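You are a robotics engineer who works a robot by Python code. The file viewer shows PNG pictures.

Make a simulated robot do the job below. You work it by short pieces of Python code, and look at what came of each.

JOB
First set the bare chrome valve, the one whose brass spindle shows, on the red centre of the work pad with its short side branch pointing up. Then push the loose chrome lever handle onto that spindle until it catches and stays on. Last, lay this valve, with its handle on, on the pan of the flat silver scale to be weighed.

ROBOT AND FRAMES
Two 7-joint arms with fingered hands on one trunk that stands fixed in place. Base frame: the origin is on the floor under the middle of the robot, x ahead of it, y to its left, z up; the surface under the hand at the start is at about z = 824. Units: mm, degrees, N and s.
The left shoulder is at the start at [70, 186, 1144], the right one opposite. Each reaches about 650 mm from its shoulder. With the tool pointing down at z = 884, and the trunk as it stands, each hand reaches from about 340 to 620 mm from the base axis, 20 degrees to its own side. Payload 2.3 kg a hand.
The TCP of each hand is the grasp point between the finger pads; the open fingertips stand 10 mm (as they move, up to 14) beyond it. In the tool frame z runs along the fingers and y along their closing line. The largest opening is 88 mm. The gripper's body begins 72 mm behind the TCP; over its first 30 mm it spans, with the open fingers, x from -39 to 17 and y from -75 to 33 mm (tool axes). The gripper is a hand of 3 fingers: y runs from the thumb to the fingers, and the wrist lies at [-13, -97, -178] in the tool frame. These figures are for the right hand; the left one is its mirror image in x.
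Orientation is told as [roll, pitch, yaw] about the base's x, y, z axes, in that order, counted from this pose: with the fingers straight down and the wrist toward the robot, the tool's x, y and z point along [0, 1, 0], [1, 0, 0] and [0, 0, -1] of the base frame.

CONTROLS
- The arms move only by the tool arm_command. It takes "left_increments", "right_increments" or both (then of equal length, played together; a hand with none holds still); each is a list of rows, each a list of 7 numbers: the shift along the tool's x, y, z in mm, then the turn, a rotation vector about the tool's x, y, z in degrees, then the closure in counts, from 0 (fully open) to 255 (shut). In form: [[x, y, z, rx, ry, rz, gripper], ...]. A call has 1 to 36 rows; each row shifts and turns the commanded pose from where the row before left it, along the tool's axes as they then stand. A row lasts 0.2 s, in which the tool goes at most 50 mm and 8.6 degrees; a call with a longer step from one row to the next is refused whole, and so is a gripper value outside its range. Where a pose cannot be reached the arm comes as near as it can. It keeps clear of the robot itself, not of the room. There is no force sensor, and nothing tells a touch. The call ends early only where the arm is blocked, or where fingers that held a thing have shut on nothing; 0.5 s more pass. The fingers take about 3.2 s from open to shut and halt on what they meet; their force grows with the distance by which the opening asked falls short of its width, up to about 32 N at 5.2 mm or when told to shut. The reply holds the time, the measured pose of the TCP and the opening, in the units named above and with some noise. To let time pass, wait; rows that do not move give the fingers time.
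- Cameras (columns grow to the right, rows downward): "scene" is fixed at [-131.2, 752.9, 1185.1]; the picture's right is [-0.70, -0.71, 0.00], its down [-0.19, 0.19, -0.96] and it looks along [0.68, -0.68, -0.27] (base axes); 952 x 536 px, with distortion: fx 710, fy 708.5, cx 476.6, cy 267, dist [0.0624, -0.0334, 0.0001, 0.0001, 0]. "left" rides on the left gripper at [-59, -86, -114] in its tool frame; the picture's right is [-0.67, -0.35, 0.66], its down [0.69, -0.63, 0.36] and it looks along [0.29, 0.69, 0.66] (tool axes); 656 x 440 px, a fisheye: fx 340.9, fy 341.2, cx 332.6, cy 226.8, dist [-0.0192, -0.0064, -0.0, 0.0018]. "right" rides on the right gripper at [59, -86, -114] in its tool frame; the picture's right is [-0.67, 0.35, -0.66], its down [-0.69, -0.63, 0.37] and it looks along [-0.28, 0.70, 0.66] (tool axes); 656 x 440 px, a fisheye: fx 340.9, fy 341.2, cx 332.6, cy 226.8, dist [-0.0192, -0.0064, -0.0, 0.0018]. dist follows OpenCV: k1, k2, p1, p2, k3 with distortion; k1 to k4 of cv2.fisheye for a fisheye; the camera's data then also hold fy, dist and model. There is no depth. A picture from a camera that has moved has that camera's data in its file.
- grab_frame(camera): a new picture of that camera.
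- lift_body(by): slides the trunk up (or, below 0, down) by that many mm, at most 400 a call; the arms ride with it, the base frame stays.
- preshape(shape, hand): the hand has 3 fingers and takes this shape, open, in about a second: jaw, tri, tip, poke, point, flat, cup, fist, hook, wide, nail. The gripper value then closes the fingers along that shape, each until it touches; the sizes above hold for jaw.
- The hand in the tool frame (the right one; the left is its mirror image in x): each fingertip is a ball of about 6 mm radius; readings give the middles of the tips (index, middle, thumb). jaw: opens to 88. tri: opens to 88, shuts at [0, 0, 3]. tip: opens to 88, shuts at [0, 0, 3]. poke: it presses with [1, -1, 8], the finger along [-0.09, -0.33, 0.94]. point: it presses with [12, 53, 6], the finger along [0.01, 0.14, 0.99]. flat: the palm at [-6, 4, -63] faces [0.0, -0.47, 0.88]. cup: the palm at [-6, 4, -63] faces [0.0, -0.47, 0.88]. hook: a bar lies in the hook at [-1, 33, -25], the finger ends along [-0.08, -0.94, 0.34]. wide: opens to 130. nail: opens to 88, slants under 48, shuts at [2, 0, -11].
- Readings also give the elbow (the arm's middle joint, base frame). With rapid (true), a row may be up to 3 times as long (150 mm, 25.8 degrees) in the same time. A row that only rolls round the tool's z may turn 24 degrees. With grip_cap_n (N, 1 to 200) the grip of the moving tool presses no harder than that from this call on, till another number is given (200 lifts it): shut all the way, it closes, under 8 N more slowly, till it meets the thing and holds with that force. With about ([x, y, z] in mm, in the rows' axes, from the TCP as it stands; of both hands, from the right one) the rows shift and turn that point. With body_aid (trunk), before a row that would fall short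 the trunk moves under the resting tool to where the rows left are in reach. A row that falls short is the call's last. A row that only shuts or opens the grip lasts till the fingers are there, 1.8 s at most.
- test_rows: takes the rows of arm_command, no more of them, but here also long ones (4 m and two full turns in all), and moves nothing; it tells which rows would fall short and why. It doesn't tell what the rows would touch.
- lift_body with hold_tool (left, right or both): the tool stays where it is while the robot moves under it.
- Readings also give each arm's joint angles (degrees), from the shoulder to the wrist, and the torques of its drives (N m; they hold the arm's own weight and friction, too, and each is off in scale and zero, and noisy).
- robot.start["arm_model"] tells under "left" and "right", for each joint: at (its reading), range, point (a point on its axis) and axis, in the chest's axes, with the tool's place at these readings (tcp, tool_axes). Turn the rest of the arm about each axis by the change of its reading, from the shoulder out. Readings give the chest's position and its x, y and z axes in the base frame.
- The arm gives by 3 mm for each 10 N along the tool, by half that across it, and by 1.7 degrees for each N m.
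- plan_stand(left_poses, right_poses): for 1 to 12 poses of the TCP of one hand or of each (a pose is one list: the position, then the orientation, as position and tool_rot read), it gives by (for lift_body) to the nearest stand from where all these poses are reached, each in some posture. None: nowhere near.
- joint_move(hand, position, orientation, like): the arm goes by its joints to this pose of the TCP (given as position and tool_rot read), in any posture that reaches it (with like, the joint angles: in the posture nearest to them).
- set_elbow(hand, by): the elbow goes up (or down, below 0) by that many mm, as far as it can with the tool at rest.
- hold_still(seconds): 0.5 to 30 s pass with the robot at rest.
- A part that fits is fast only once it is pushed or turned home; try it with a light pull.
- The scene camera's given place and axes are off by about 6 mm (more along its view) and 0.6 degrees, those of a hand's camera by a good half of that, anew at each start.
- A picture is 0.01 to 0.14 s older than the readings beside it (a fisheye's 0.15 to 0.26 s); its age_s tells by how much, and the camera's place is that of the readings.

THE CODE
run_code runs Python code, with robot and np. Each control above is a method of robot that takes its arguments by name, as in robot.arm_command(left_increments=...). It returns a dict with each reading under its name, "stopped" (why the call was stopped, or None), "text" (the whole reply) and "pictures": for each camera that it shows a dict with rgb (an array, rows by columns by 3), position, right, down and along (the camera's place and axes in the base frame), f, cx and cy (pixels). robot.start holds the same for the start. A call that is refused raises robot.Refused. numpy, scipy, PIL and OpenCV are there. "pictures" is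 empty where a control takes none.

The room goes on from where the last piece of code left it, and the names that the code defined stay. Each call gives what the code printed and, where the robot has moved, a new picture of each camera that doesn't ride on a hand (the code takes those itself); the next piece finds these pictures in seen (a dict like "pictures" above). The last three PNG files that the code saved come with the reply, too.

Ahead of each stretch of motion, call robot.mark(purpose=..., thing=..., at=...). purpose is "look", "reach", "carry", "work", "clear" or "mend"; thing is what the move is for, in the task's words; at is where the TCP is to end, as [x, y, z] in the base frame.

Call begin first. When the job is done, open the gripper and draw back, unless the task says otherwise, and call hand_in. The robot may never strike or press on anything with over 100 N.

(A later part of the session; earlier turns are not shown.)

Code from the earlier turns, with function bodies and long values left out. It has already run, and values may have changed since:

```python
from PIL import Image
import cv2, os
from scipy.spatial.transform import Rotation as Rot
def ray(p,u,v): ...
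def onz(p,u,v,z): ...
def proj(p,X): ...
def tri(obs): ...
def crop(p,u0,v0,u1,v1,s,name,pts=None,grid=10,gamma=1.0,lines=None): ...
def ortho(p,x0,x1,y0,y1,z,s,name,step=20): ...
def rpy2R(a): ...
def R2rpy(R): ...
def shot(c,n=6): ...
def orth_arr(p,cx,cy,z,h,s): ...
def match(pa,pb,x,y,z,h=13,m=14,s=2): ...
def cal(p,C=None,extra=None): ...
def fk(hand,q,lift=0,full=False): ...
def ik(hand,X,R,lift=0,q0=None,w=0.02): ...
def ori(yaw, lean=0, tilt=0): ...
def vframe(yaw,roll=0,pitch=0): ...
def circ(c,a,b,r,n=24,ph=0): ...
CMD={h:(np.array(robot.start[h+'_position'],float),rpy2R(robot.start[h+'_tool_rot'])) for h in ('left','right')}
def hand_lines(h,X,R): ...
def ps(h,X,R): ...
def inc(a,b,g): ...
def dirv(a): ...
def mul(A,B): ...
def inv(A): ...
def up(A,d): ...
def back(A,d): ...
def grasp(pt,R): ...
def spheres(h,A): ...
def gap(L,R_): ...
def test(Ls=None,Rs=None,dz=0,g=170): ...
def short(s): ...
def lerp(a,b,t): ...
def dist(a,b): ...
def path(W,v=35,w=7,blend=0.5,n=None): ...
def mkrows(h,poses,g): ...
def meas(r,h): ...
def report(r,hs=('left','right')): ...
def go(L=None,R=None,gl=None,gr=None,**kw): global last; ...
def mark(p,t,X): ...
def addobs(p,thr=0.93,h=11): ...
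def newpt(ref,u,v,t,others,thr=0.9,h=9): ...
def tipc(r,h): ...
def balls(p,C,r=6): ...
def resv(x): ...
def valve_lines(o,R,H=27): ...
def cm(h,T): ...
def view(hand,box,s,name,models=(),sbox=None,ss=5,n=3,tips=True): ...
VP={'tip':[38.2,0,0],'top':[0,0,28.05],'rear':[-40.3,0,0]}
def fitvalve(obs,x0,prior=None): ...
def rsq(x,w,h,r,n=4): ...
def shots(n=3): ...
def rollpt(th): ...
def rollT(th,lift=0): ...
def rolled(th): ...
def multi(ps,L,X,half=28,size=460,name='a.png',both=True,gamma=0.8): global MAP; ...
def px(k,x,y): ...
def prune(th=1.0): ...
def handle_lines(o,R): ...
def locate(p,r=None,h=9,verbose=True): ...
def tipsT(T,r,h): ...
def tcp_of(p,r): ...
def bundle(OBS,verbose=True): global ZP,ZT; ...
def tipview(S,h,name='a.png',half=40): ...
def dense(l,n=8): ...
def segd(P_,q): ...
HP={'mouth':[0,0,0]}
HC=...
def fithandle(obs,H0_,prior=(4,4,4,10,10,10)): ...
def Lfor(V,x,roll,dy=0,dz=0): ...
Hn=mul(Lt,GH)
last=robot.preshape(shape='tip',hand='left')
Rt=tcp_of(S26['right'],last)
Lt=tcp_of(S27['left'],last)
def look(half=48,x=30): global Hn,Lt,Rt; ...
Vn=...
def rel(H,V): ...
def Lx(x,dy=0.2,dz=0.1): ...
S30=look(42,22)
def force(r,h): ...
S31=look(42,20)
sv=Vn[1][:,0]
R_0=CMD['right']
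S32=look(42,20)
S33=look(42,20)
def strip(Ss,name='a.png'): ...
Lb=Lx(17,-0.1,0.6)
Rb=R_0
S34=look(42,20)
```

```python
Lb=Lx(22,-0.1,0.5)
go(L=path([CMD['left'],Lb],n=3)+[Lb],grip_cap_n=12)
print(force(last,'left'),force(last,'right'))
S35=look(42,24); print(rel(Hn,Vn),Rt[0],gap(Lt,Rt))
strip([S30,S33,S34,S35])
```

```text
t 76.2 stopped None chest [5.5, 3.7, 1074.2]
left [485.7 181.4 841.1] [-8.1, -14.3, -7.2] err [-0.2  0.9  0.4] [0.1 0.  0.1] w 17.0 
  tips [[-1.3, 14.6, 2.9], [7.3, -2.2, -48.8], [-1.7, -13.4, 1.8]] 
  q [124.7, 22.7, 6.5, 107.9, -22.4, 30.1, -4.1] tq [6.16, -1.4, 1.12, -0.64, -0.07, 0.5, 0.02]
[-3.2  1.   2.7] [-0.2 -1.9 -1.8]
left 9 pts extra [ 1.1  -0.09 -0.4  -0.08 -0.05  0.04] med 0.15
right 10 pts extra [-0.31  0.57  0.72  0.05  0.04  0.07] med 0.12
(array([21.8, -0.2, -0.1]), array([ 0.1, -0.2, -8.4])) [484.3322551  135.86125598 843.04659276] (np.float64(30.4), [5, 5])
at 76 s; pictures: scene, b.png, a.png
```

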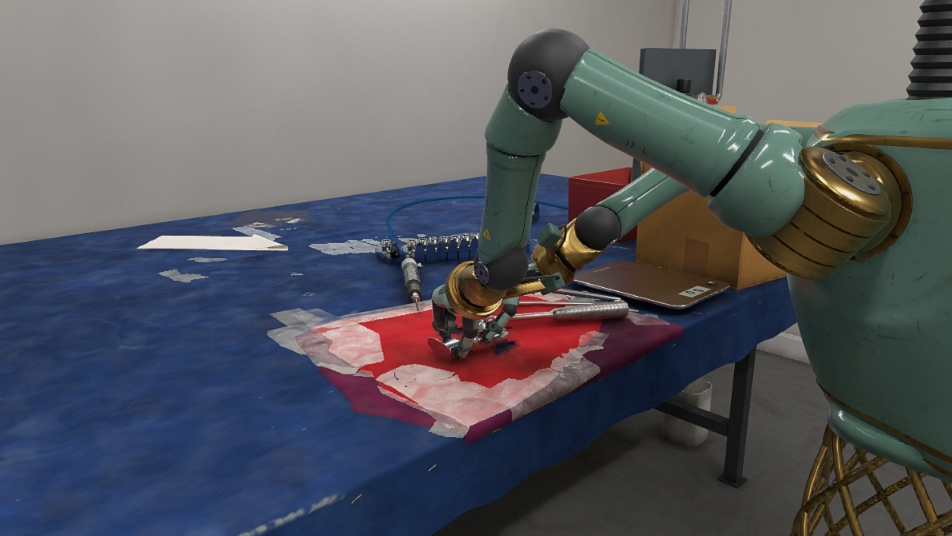

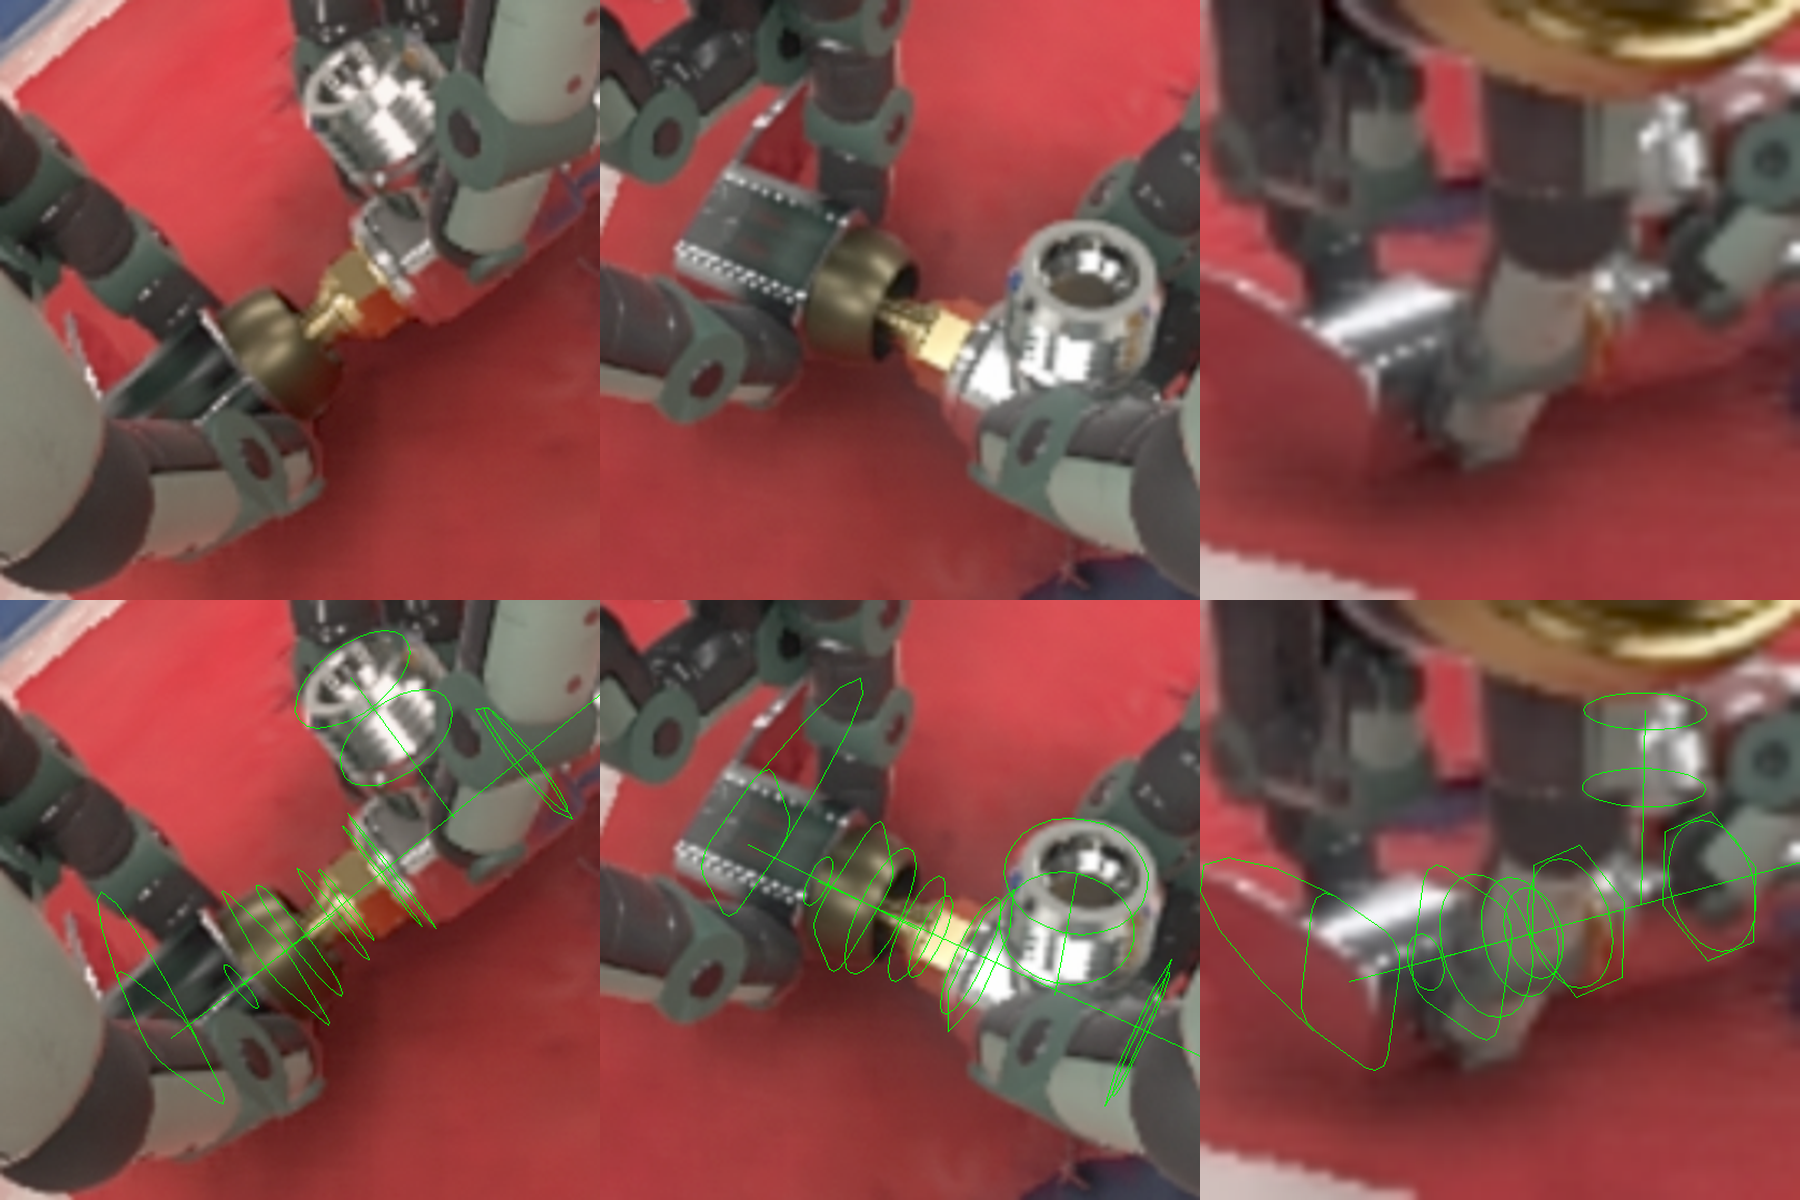

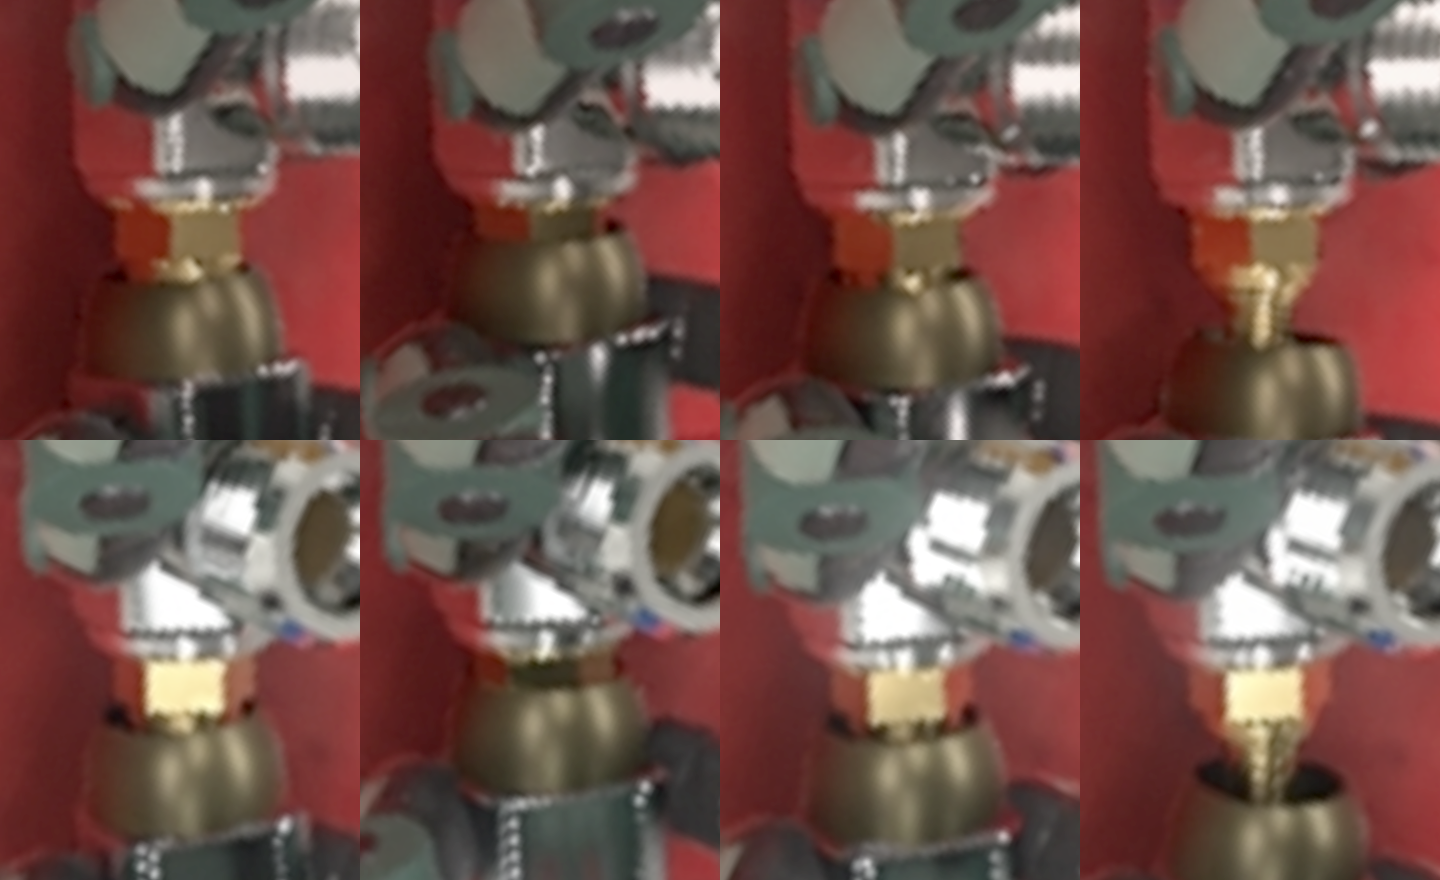

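```python
Vs=(Vn[0]-sv*2.6,Vn[1])
Hs=mul((Vs[0],vframe(86,0,-2.5)),([16.3,0,0],vframe(0,-8.4)))
multi(S33.values(),handle_lines(*Hs)+valve_lines(*Vs,H=28),Vs[0]+sv*22+[0,0,6],half=36,size=620,name='a.png',gamma=0.7)
multi(S32.values(),handle_lines(*Hs)+valve_lines(*Vs,H=28),Vs[0]+sv*22+[0,0,6],half=36,size=620,name='b.png',gamma=0.7,both=False)
Hs2=mul((Vn[0],vframe(86,0,-2.5)),([26,0,0],vframe(0,-8.4)))
multi(S35.values(),handle_lines(*Hs2)+valve_lines(*up(Vn,-1.2*sv),H=28),Vs[0]+sv*30+[0,0,6],half=40,size=620,name='c.png',gamma=0.7)
```

```text
at 76 s; pictures: a.png, b.png, c.png
```

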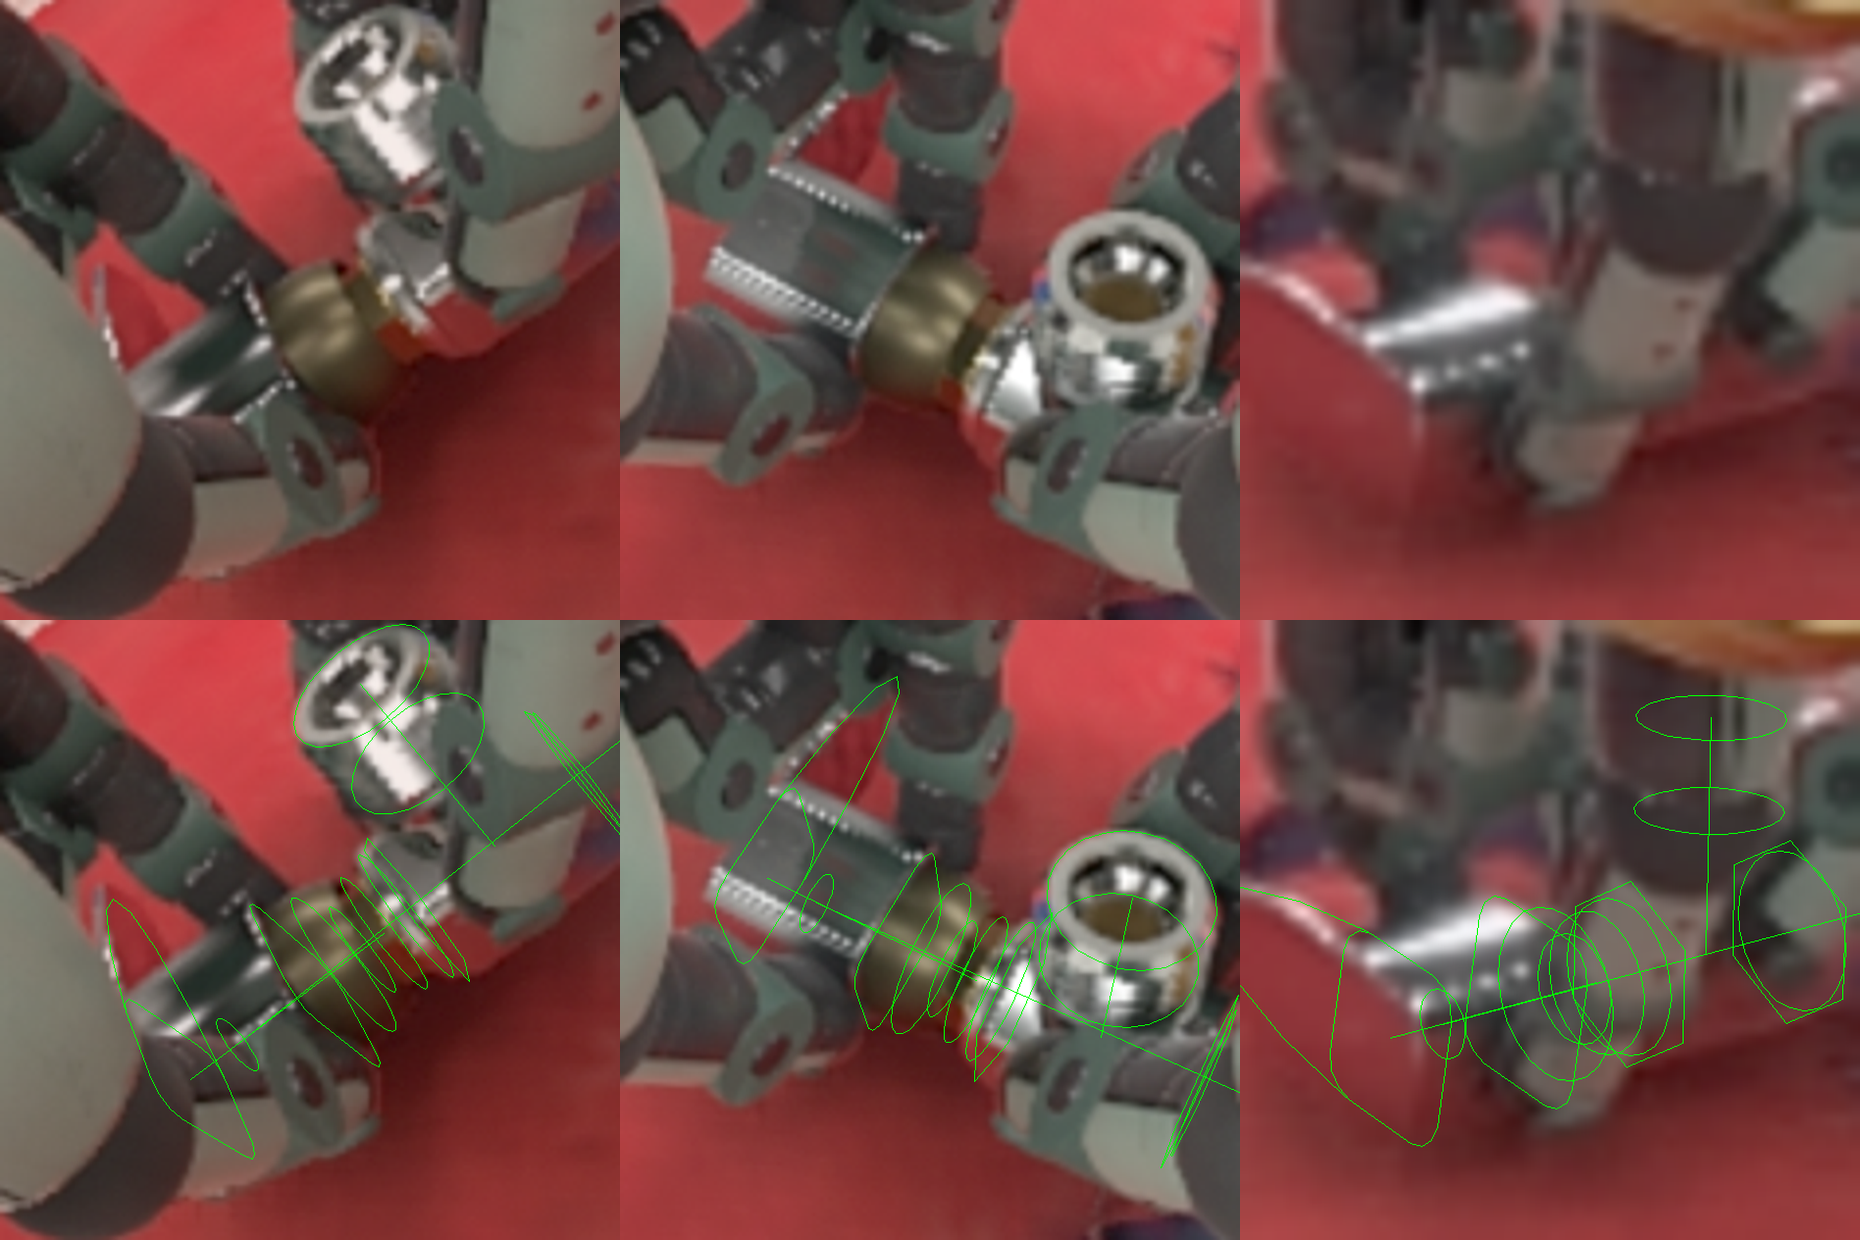

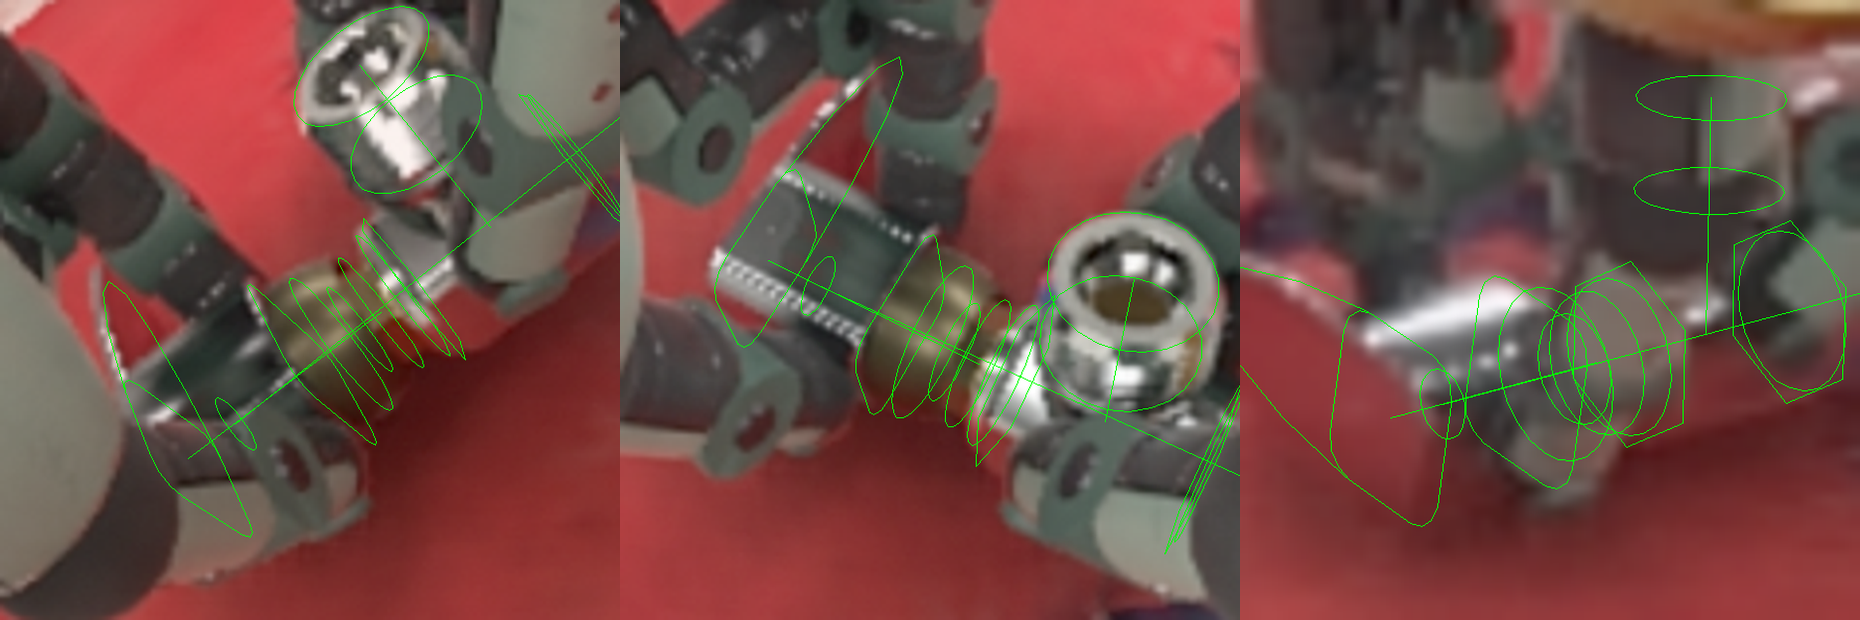

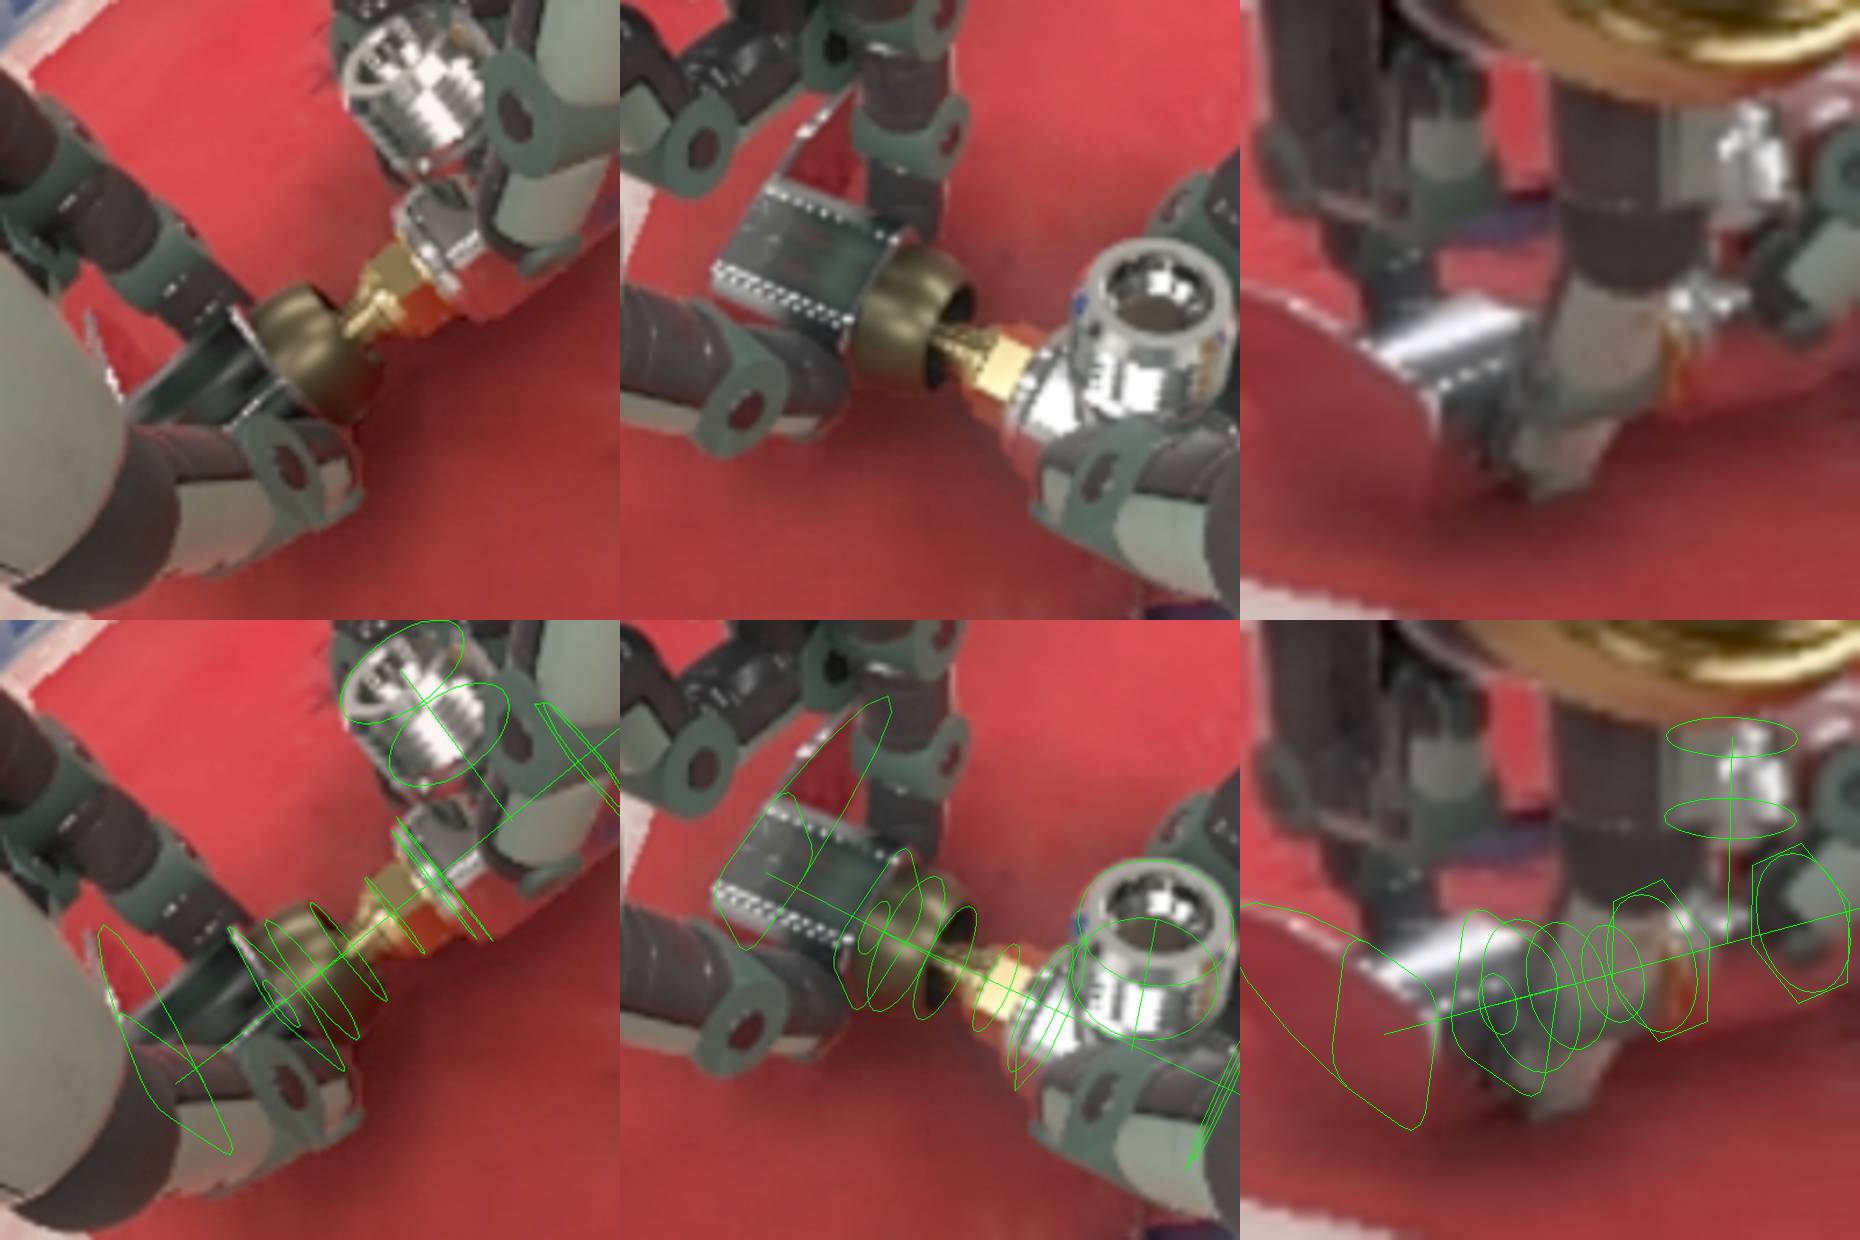

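```python
c=CMD['left']; T=Lx(28,-0.3,0.3)
mark('mend','loose chrome lever handle',T[0])
go(L=[c,c]+path([c,T],n=3),gl=[192,180,180,180,180])
S36=shots()
for c_ in ('left','right'): locate(S36[c_])
Lt=tipview(S36,'left')
Hs2=(Vn[0]+dirv(86)*26,vframe(88)); Hs2[0][2]=ZP+10.9
print(((tipsT(Lt,last,'left')-Hs2[0])@Hs2[1]).round(1))
multi(S36.values(),handle_lines(*Hs2)+valve_lines(*up(Vn,-1.2*sv),H=28),Vs[0]+sv*30+[0,0,6],half=40,size=600,name='c.png',gamma=0.7)
```

```text
t 79.1 stopped None chest [4.6, 2.4, 1073.0]
left [488.1 187.2 841.1] [-8.2, -14.3, -7.2] err [1.6 0.7 0.3] [0. 0. 0.] w 26.5 
  tips [[-0.3, 19.4, 2.8], [7.1, -2.7, -40.0], [0.4, -20.1, 2.4]] 
  q [124.5, 24.0, 6.5, 106.8, -23.9, 29.0, -3.9] tq [5.53, -1.56, 1.25, -0.57, -0.07, 0.64, 0.02]
left 8 pts extra [ 0.92  0.68 -1.76 -0.07 -0.08  0.  ] med 0.08
right 11 pts extra [-0.09  0.44  0.65  0.02  0.01  0.09] med 0.14
[[ 19.2 -20.3   5.3]
 [ 35.4  10.   39.9]
 [ 23.4  17.9  -4.2]]
at 79 s; pictures: scene, a.png, c.png
```

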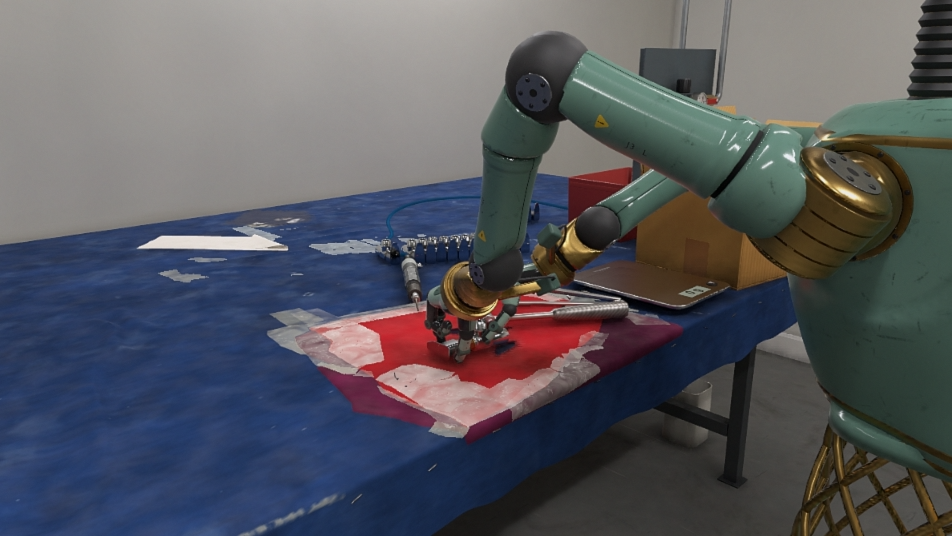

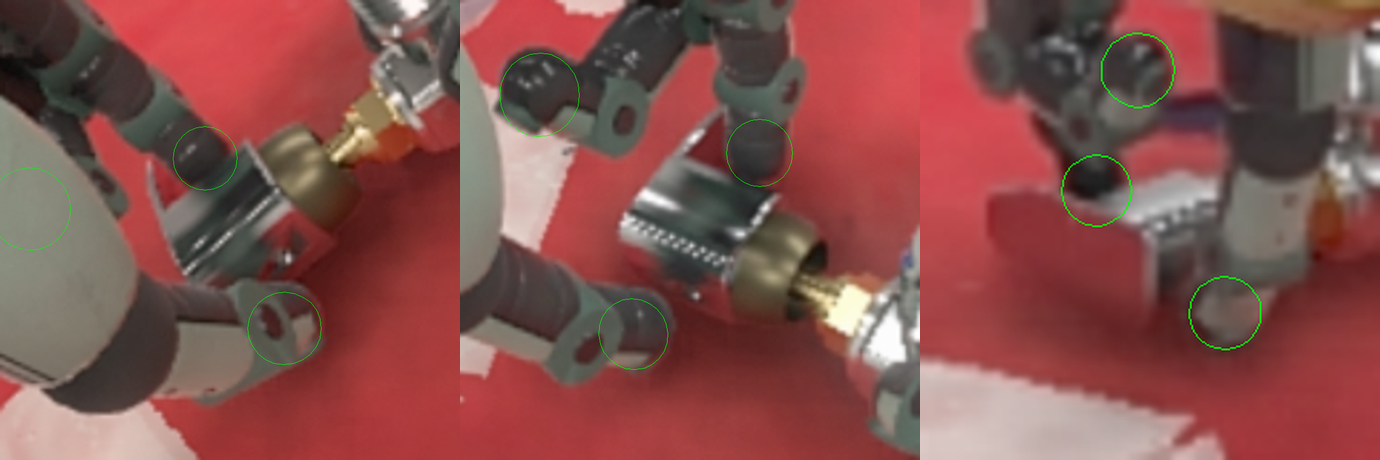

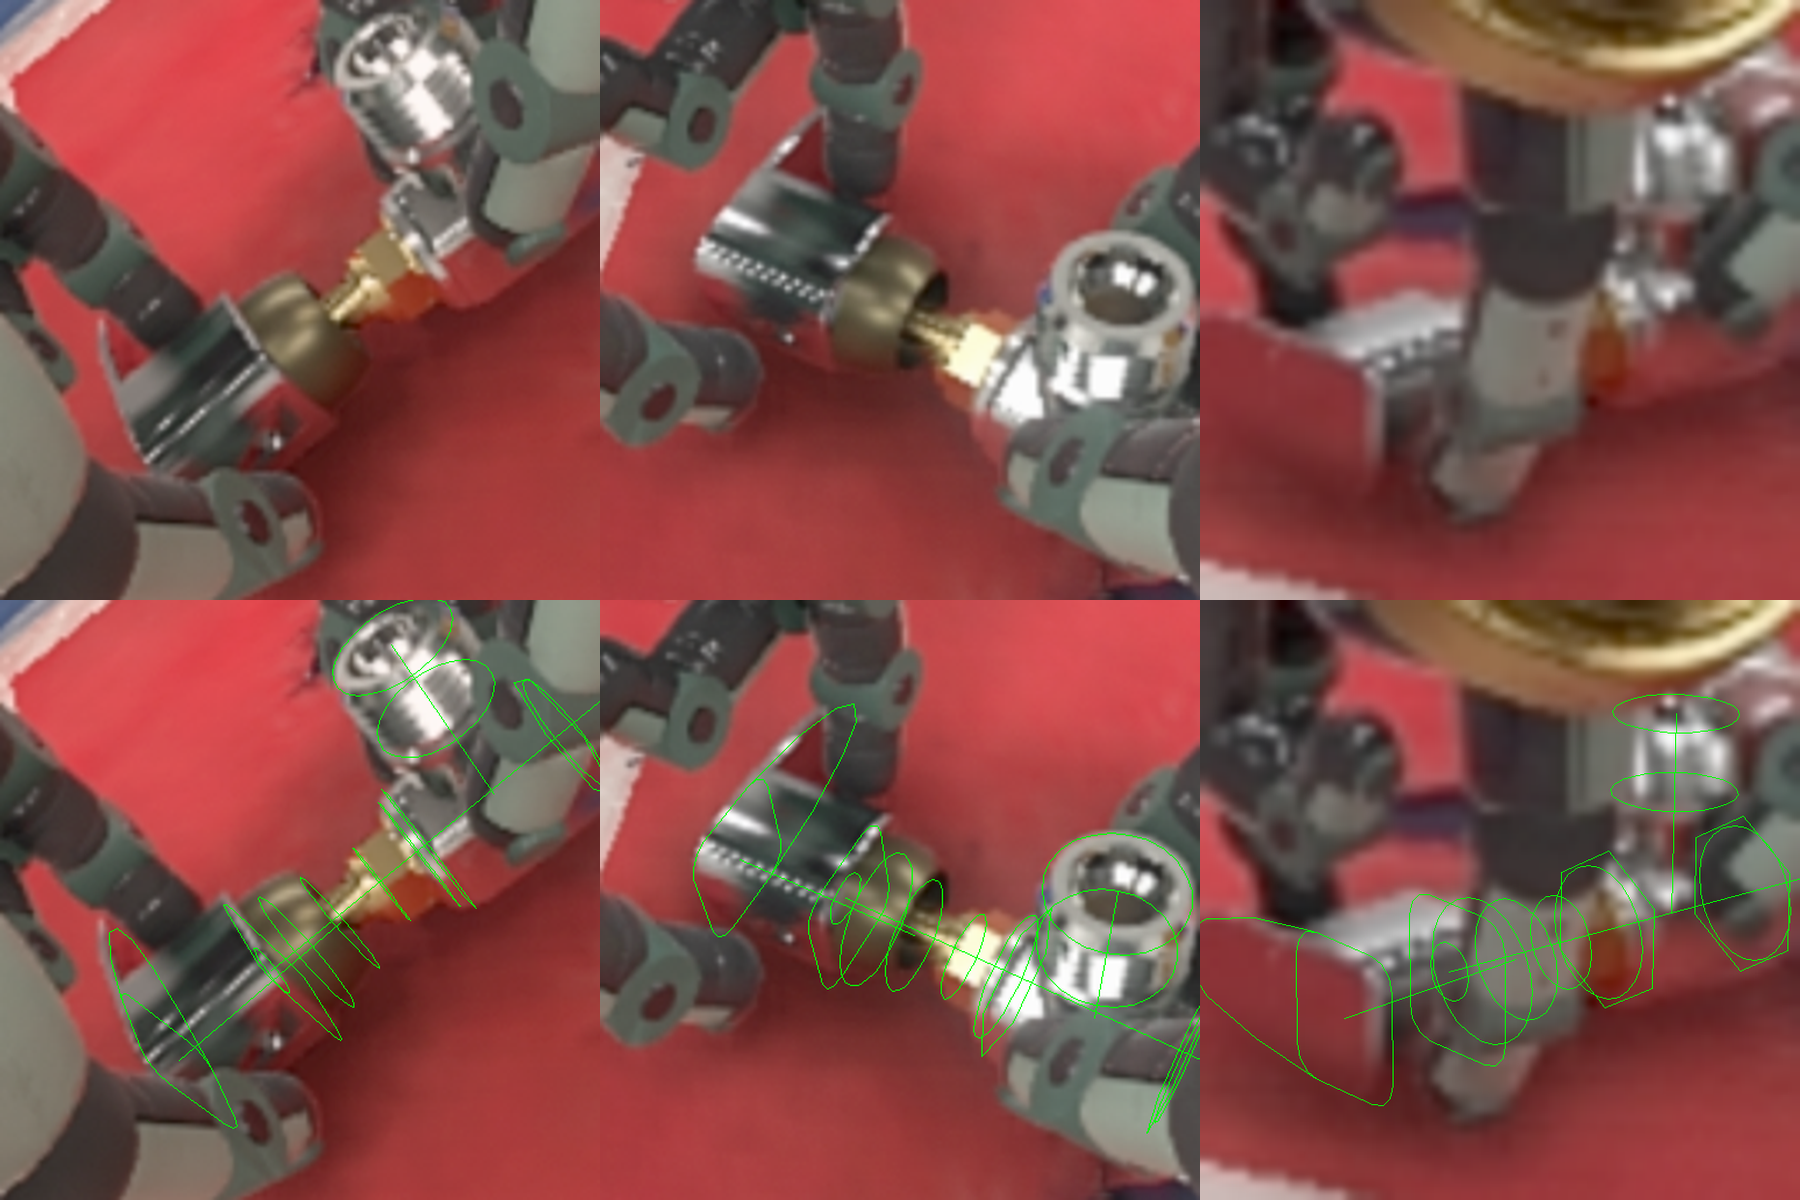

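```python
S40=look()
Image.fromarray(np.hstack([S40['left']['rgb'],S40['right']['rgb']])).save('a.png')
Image.fromarray(S40['scene']['rgb']).save('c.png')
print(VP,HP, list(HC))
```

```text
left 8 pts extra [ 0.92  0.7  -1.75 -0.07 -0.08  0.01] med 0.1
right 11 pts extra [-0.09  0.44  0.65  0.01  0.01  0.09] med 0.14
{'tip': [38.2, 0, 0], 'top': [0, 0, 28.05], 'rear': [-40.3, 0, 0]} {'mouth': [0, 0, 0]} ['back', 'rim', 'front']
at 79 s; pictures: b.png, a.png, c.png
```

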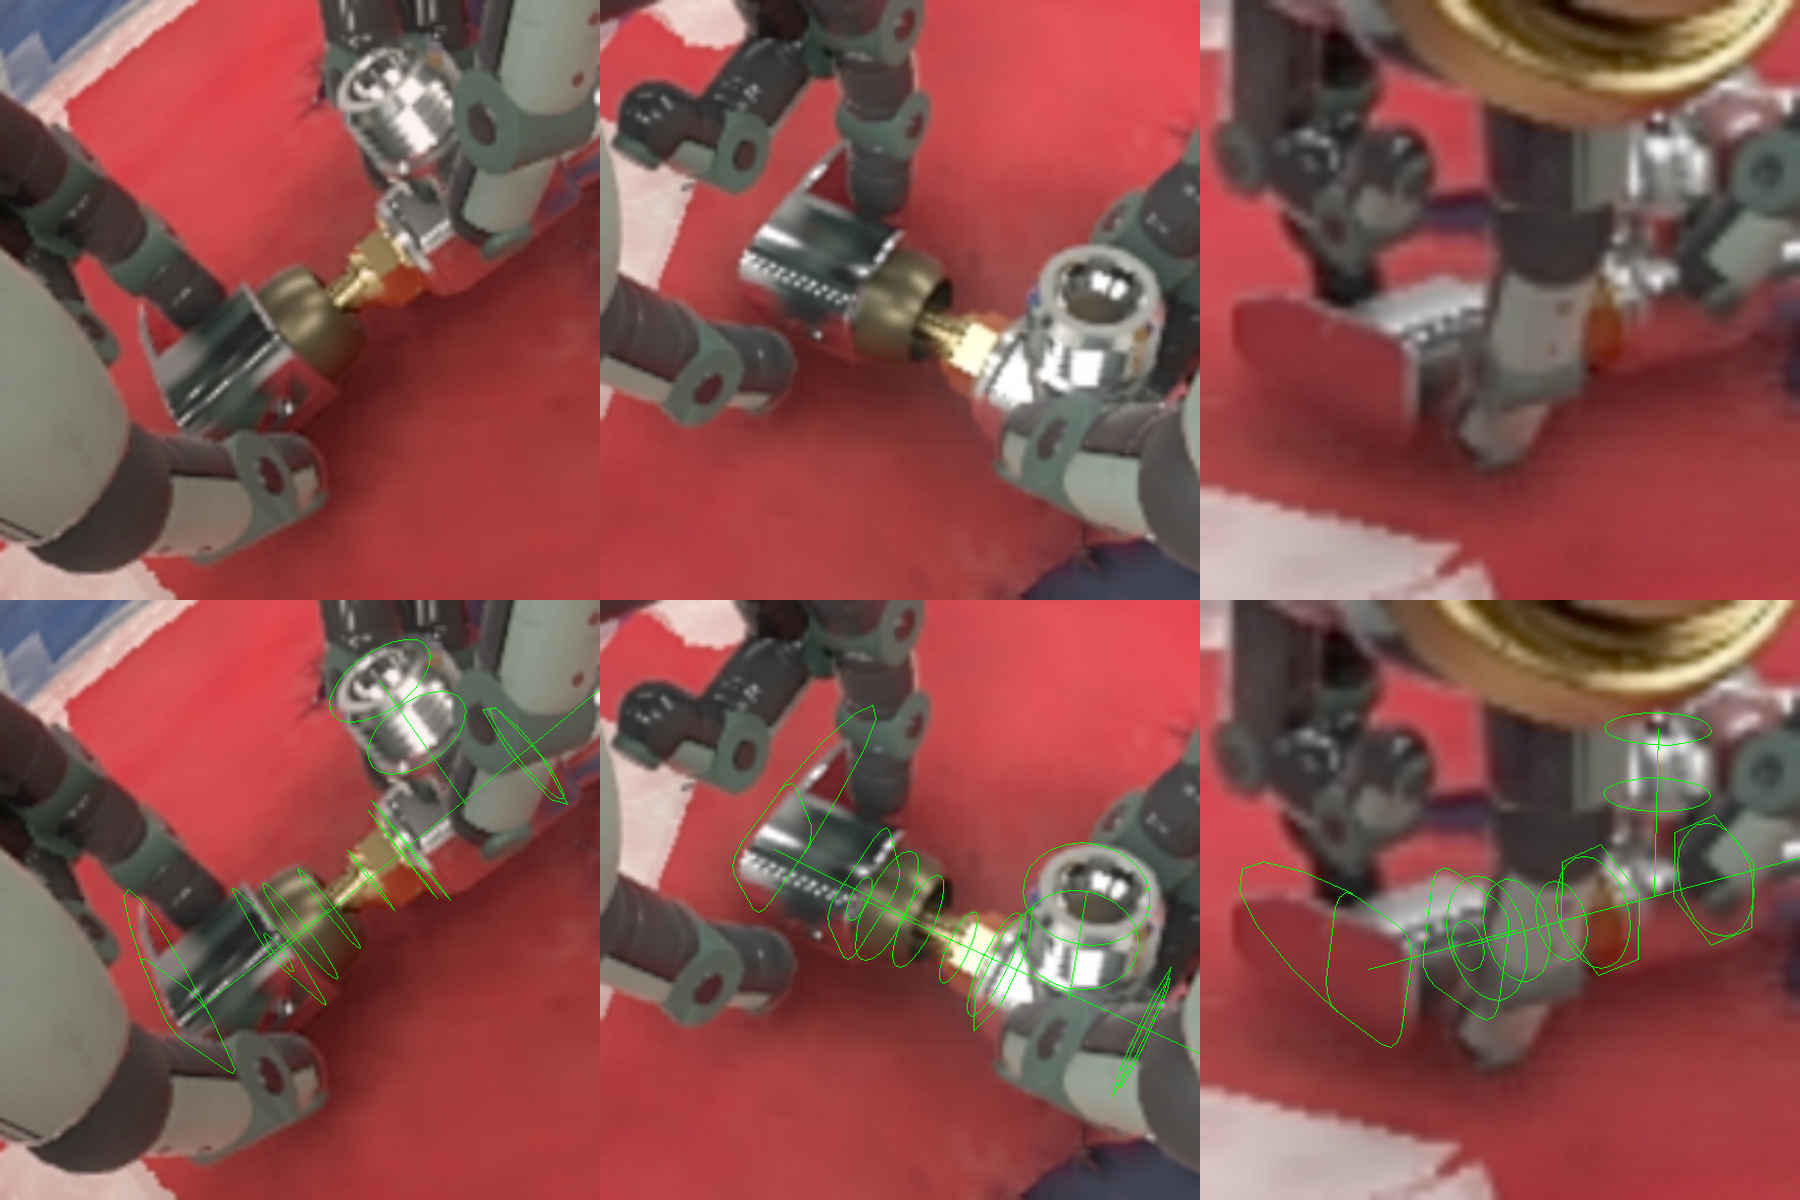

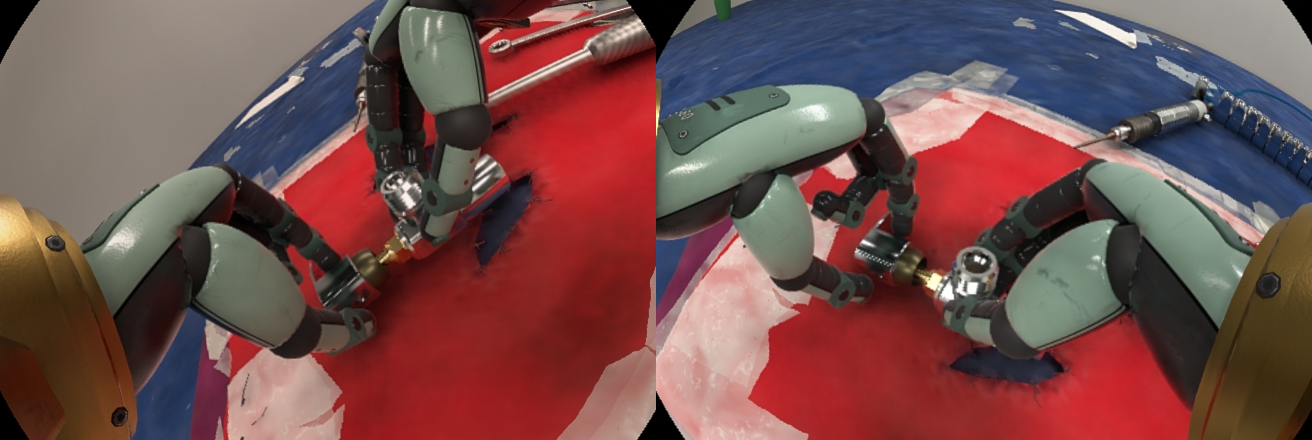

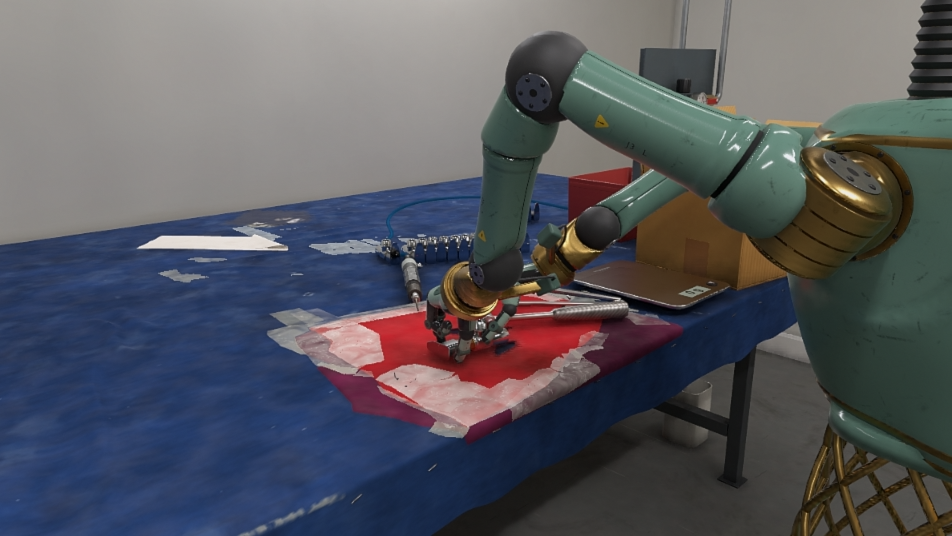

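```python
print(Hs2[0],Rot.from_matrix(Hs2[1]).as_euler('ZYX',degrees=True))
H3=(Hs2[0]+np.array([2,-1,0.]),vframe(90,0,0))
Vc=(Vn[0]-1.2*sv,Vn[1])
L=handle_lines(*H3)+valve_lines(*Vc,H=28)
multi(S40.values(),L,H3[0]+H3[1]@[12,-3,0],half=32,size=600,name='a.png',gamma=.7)
C=tipsT(Lt,last,'left'); print((C-H3[0])@H3[1])
crop(S40['right'],520,60,656,200,6,'c.png',gamma=.8)
```

```text
[485.57199562 165.83622394 837.44738697] [88.  0.  0.]
[[ 19.51451181 -18.93015437   5.2692375 ]
 [ 36.72018858  10.78324885  39.85374785]
 [ 25.01699931  19.03064276  -4.19651724]]
at 79 s; pictures: a.png, c.png
```

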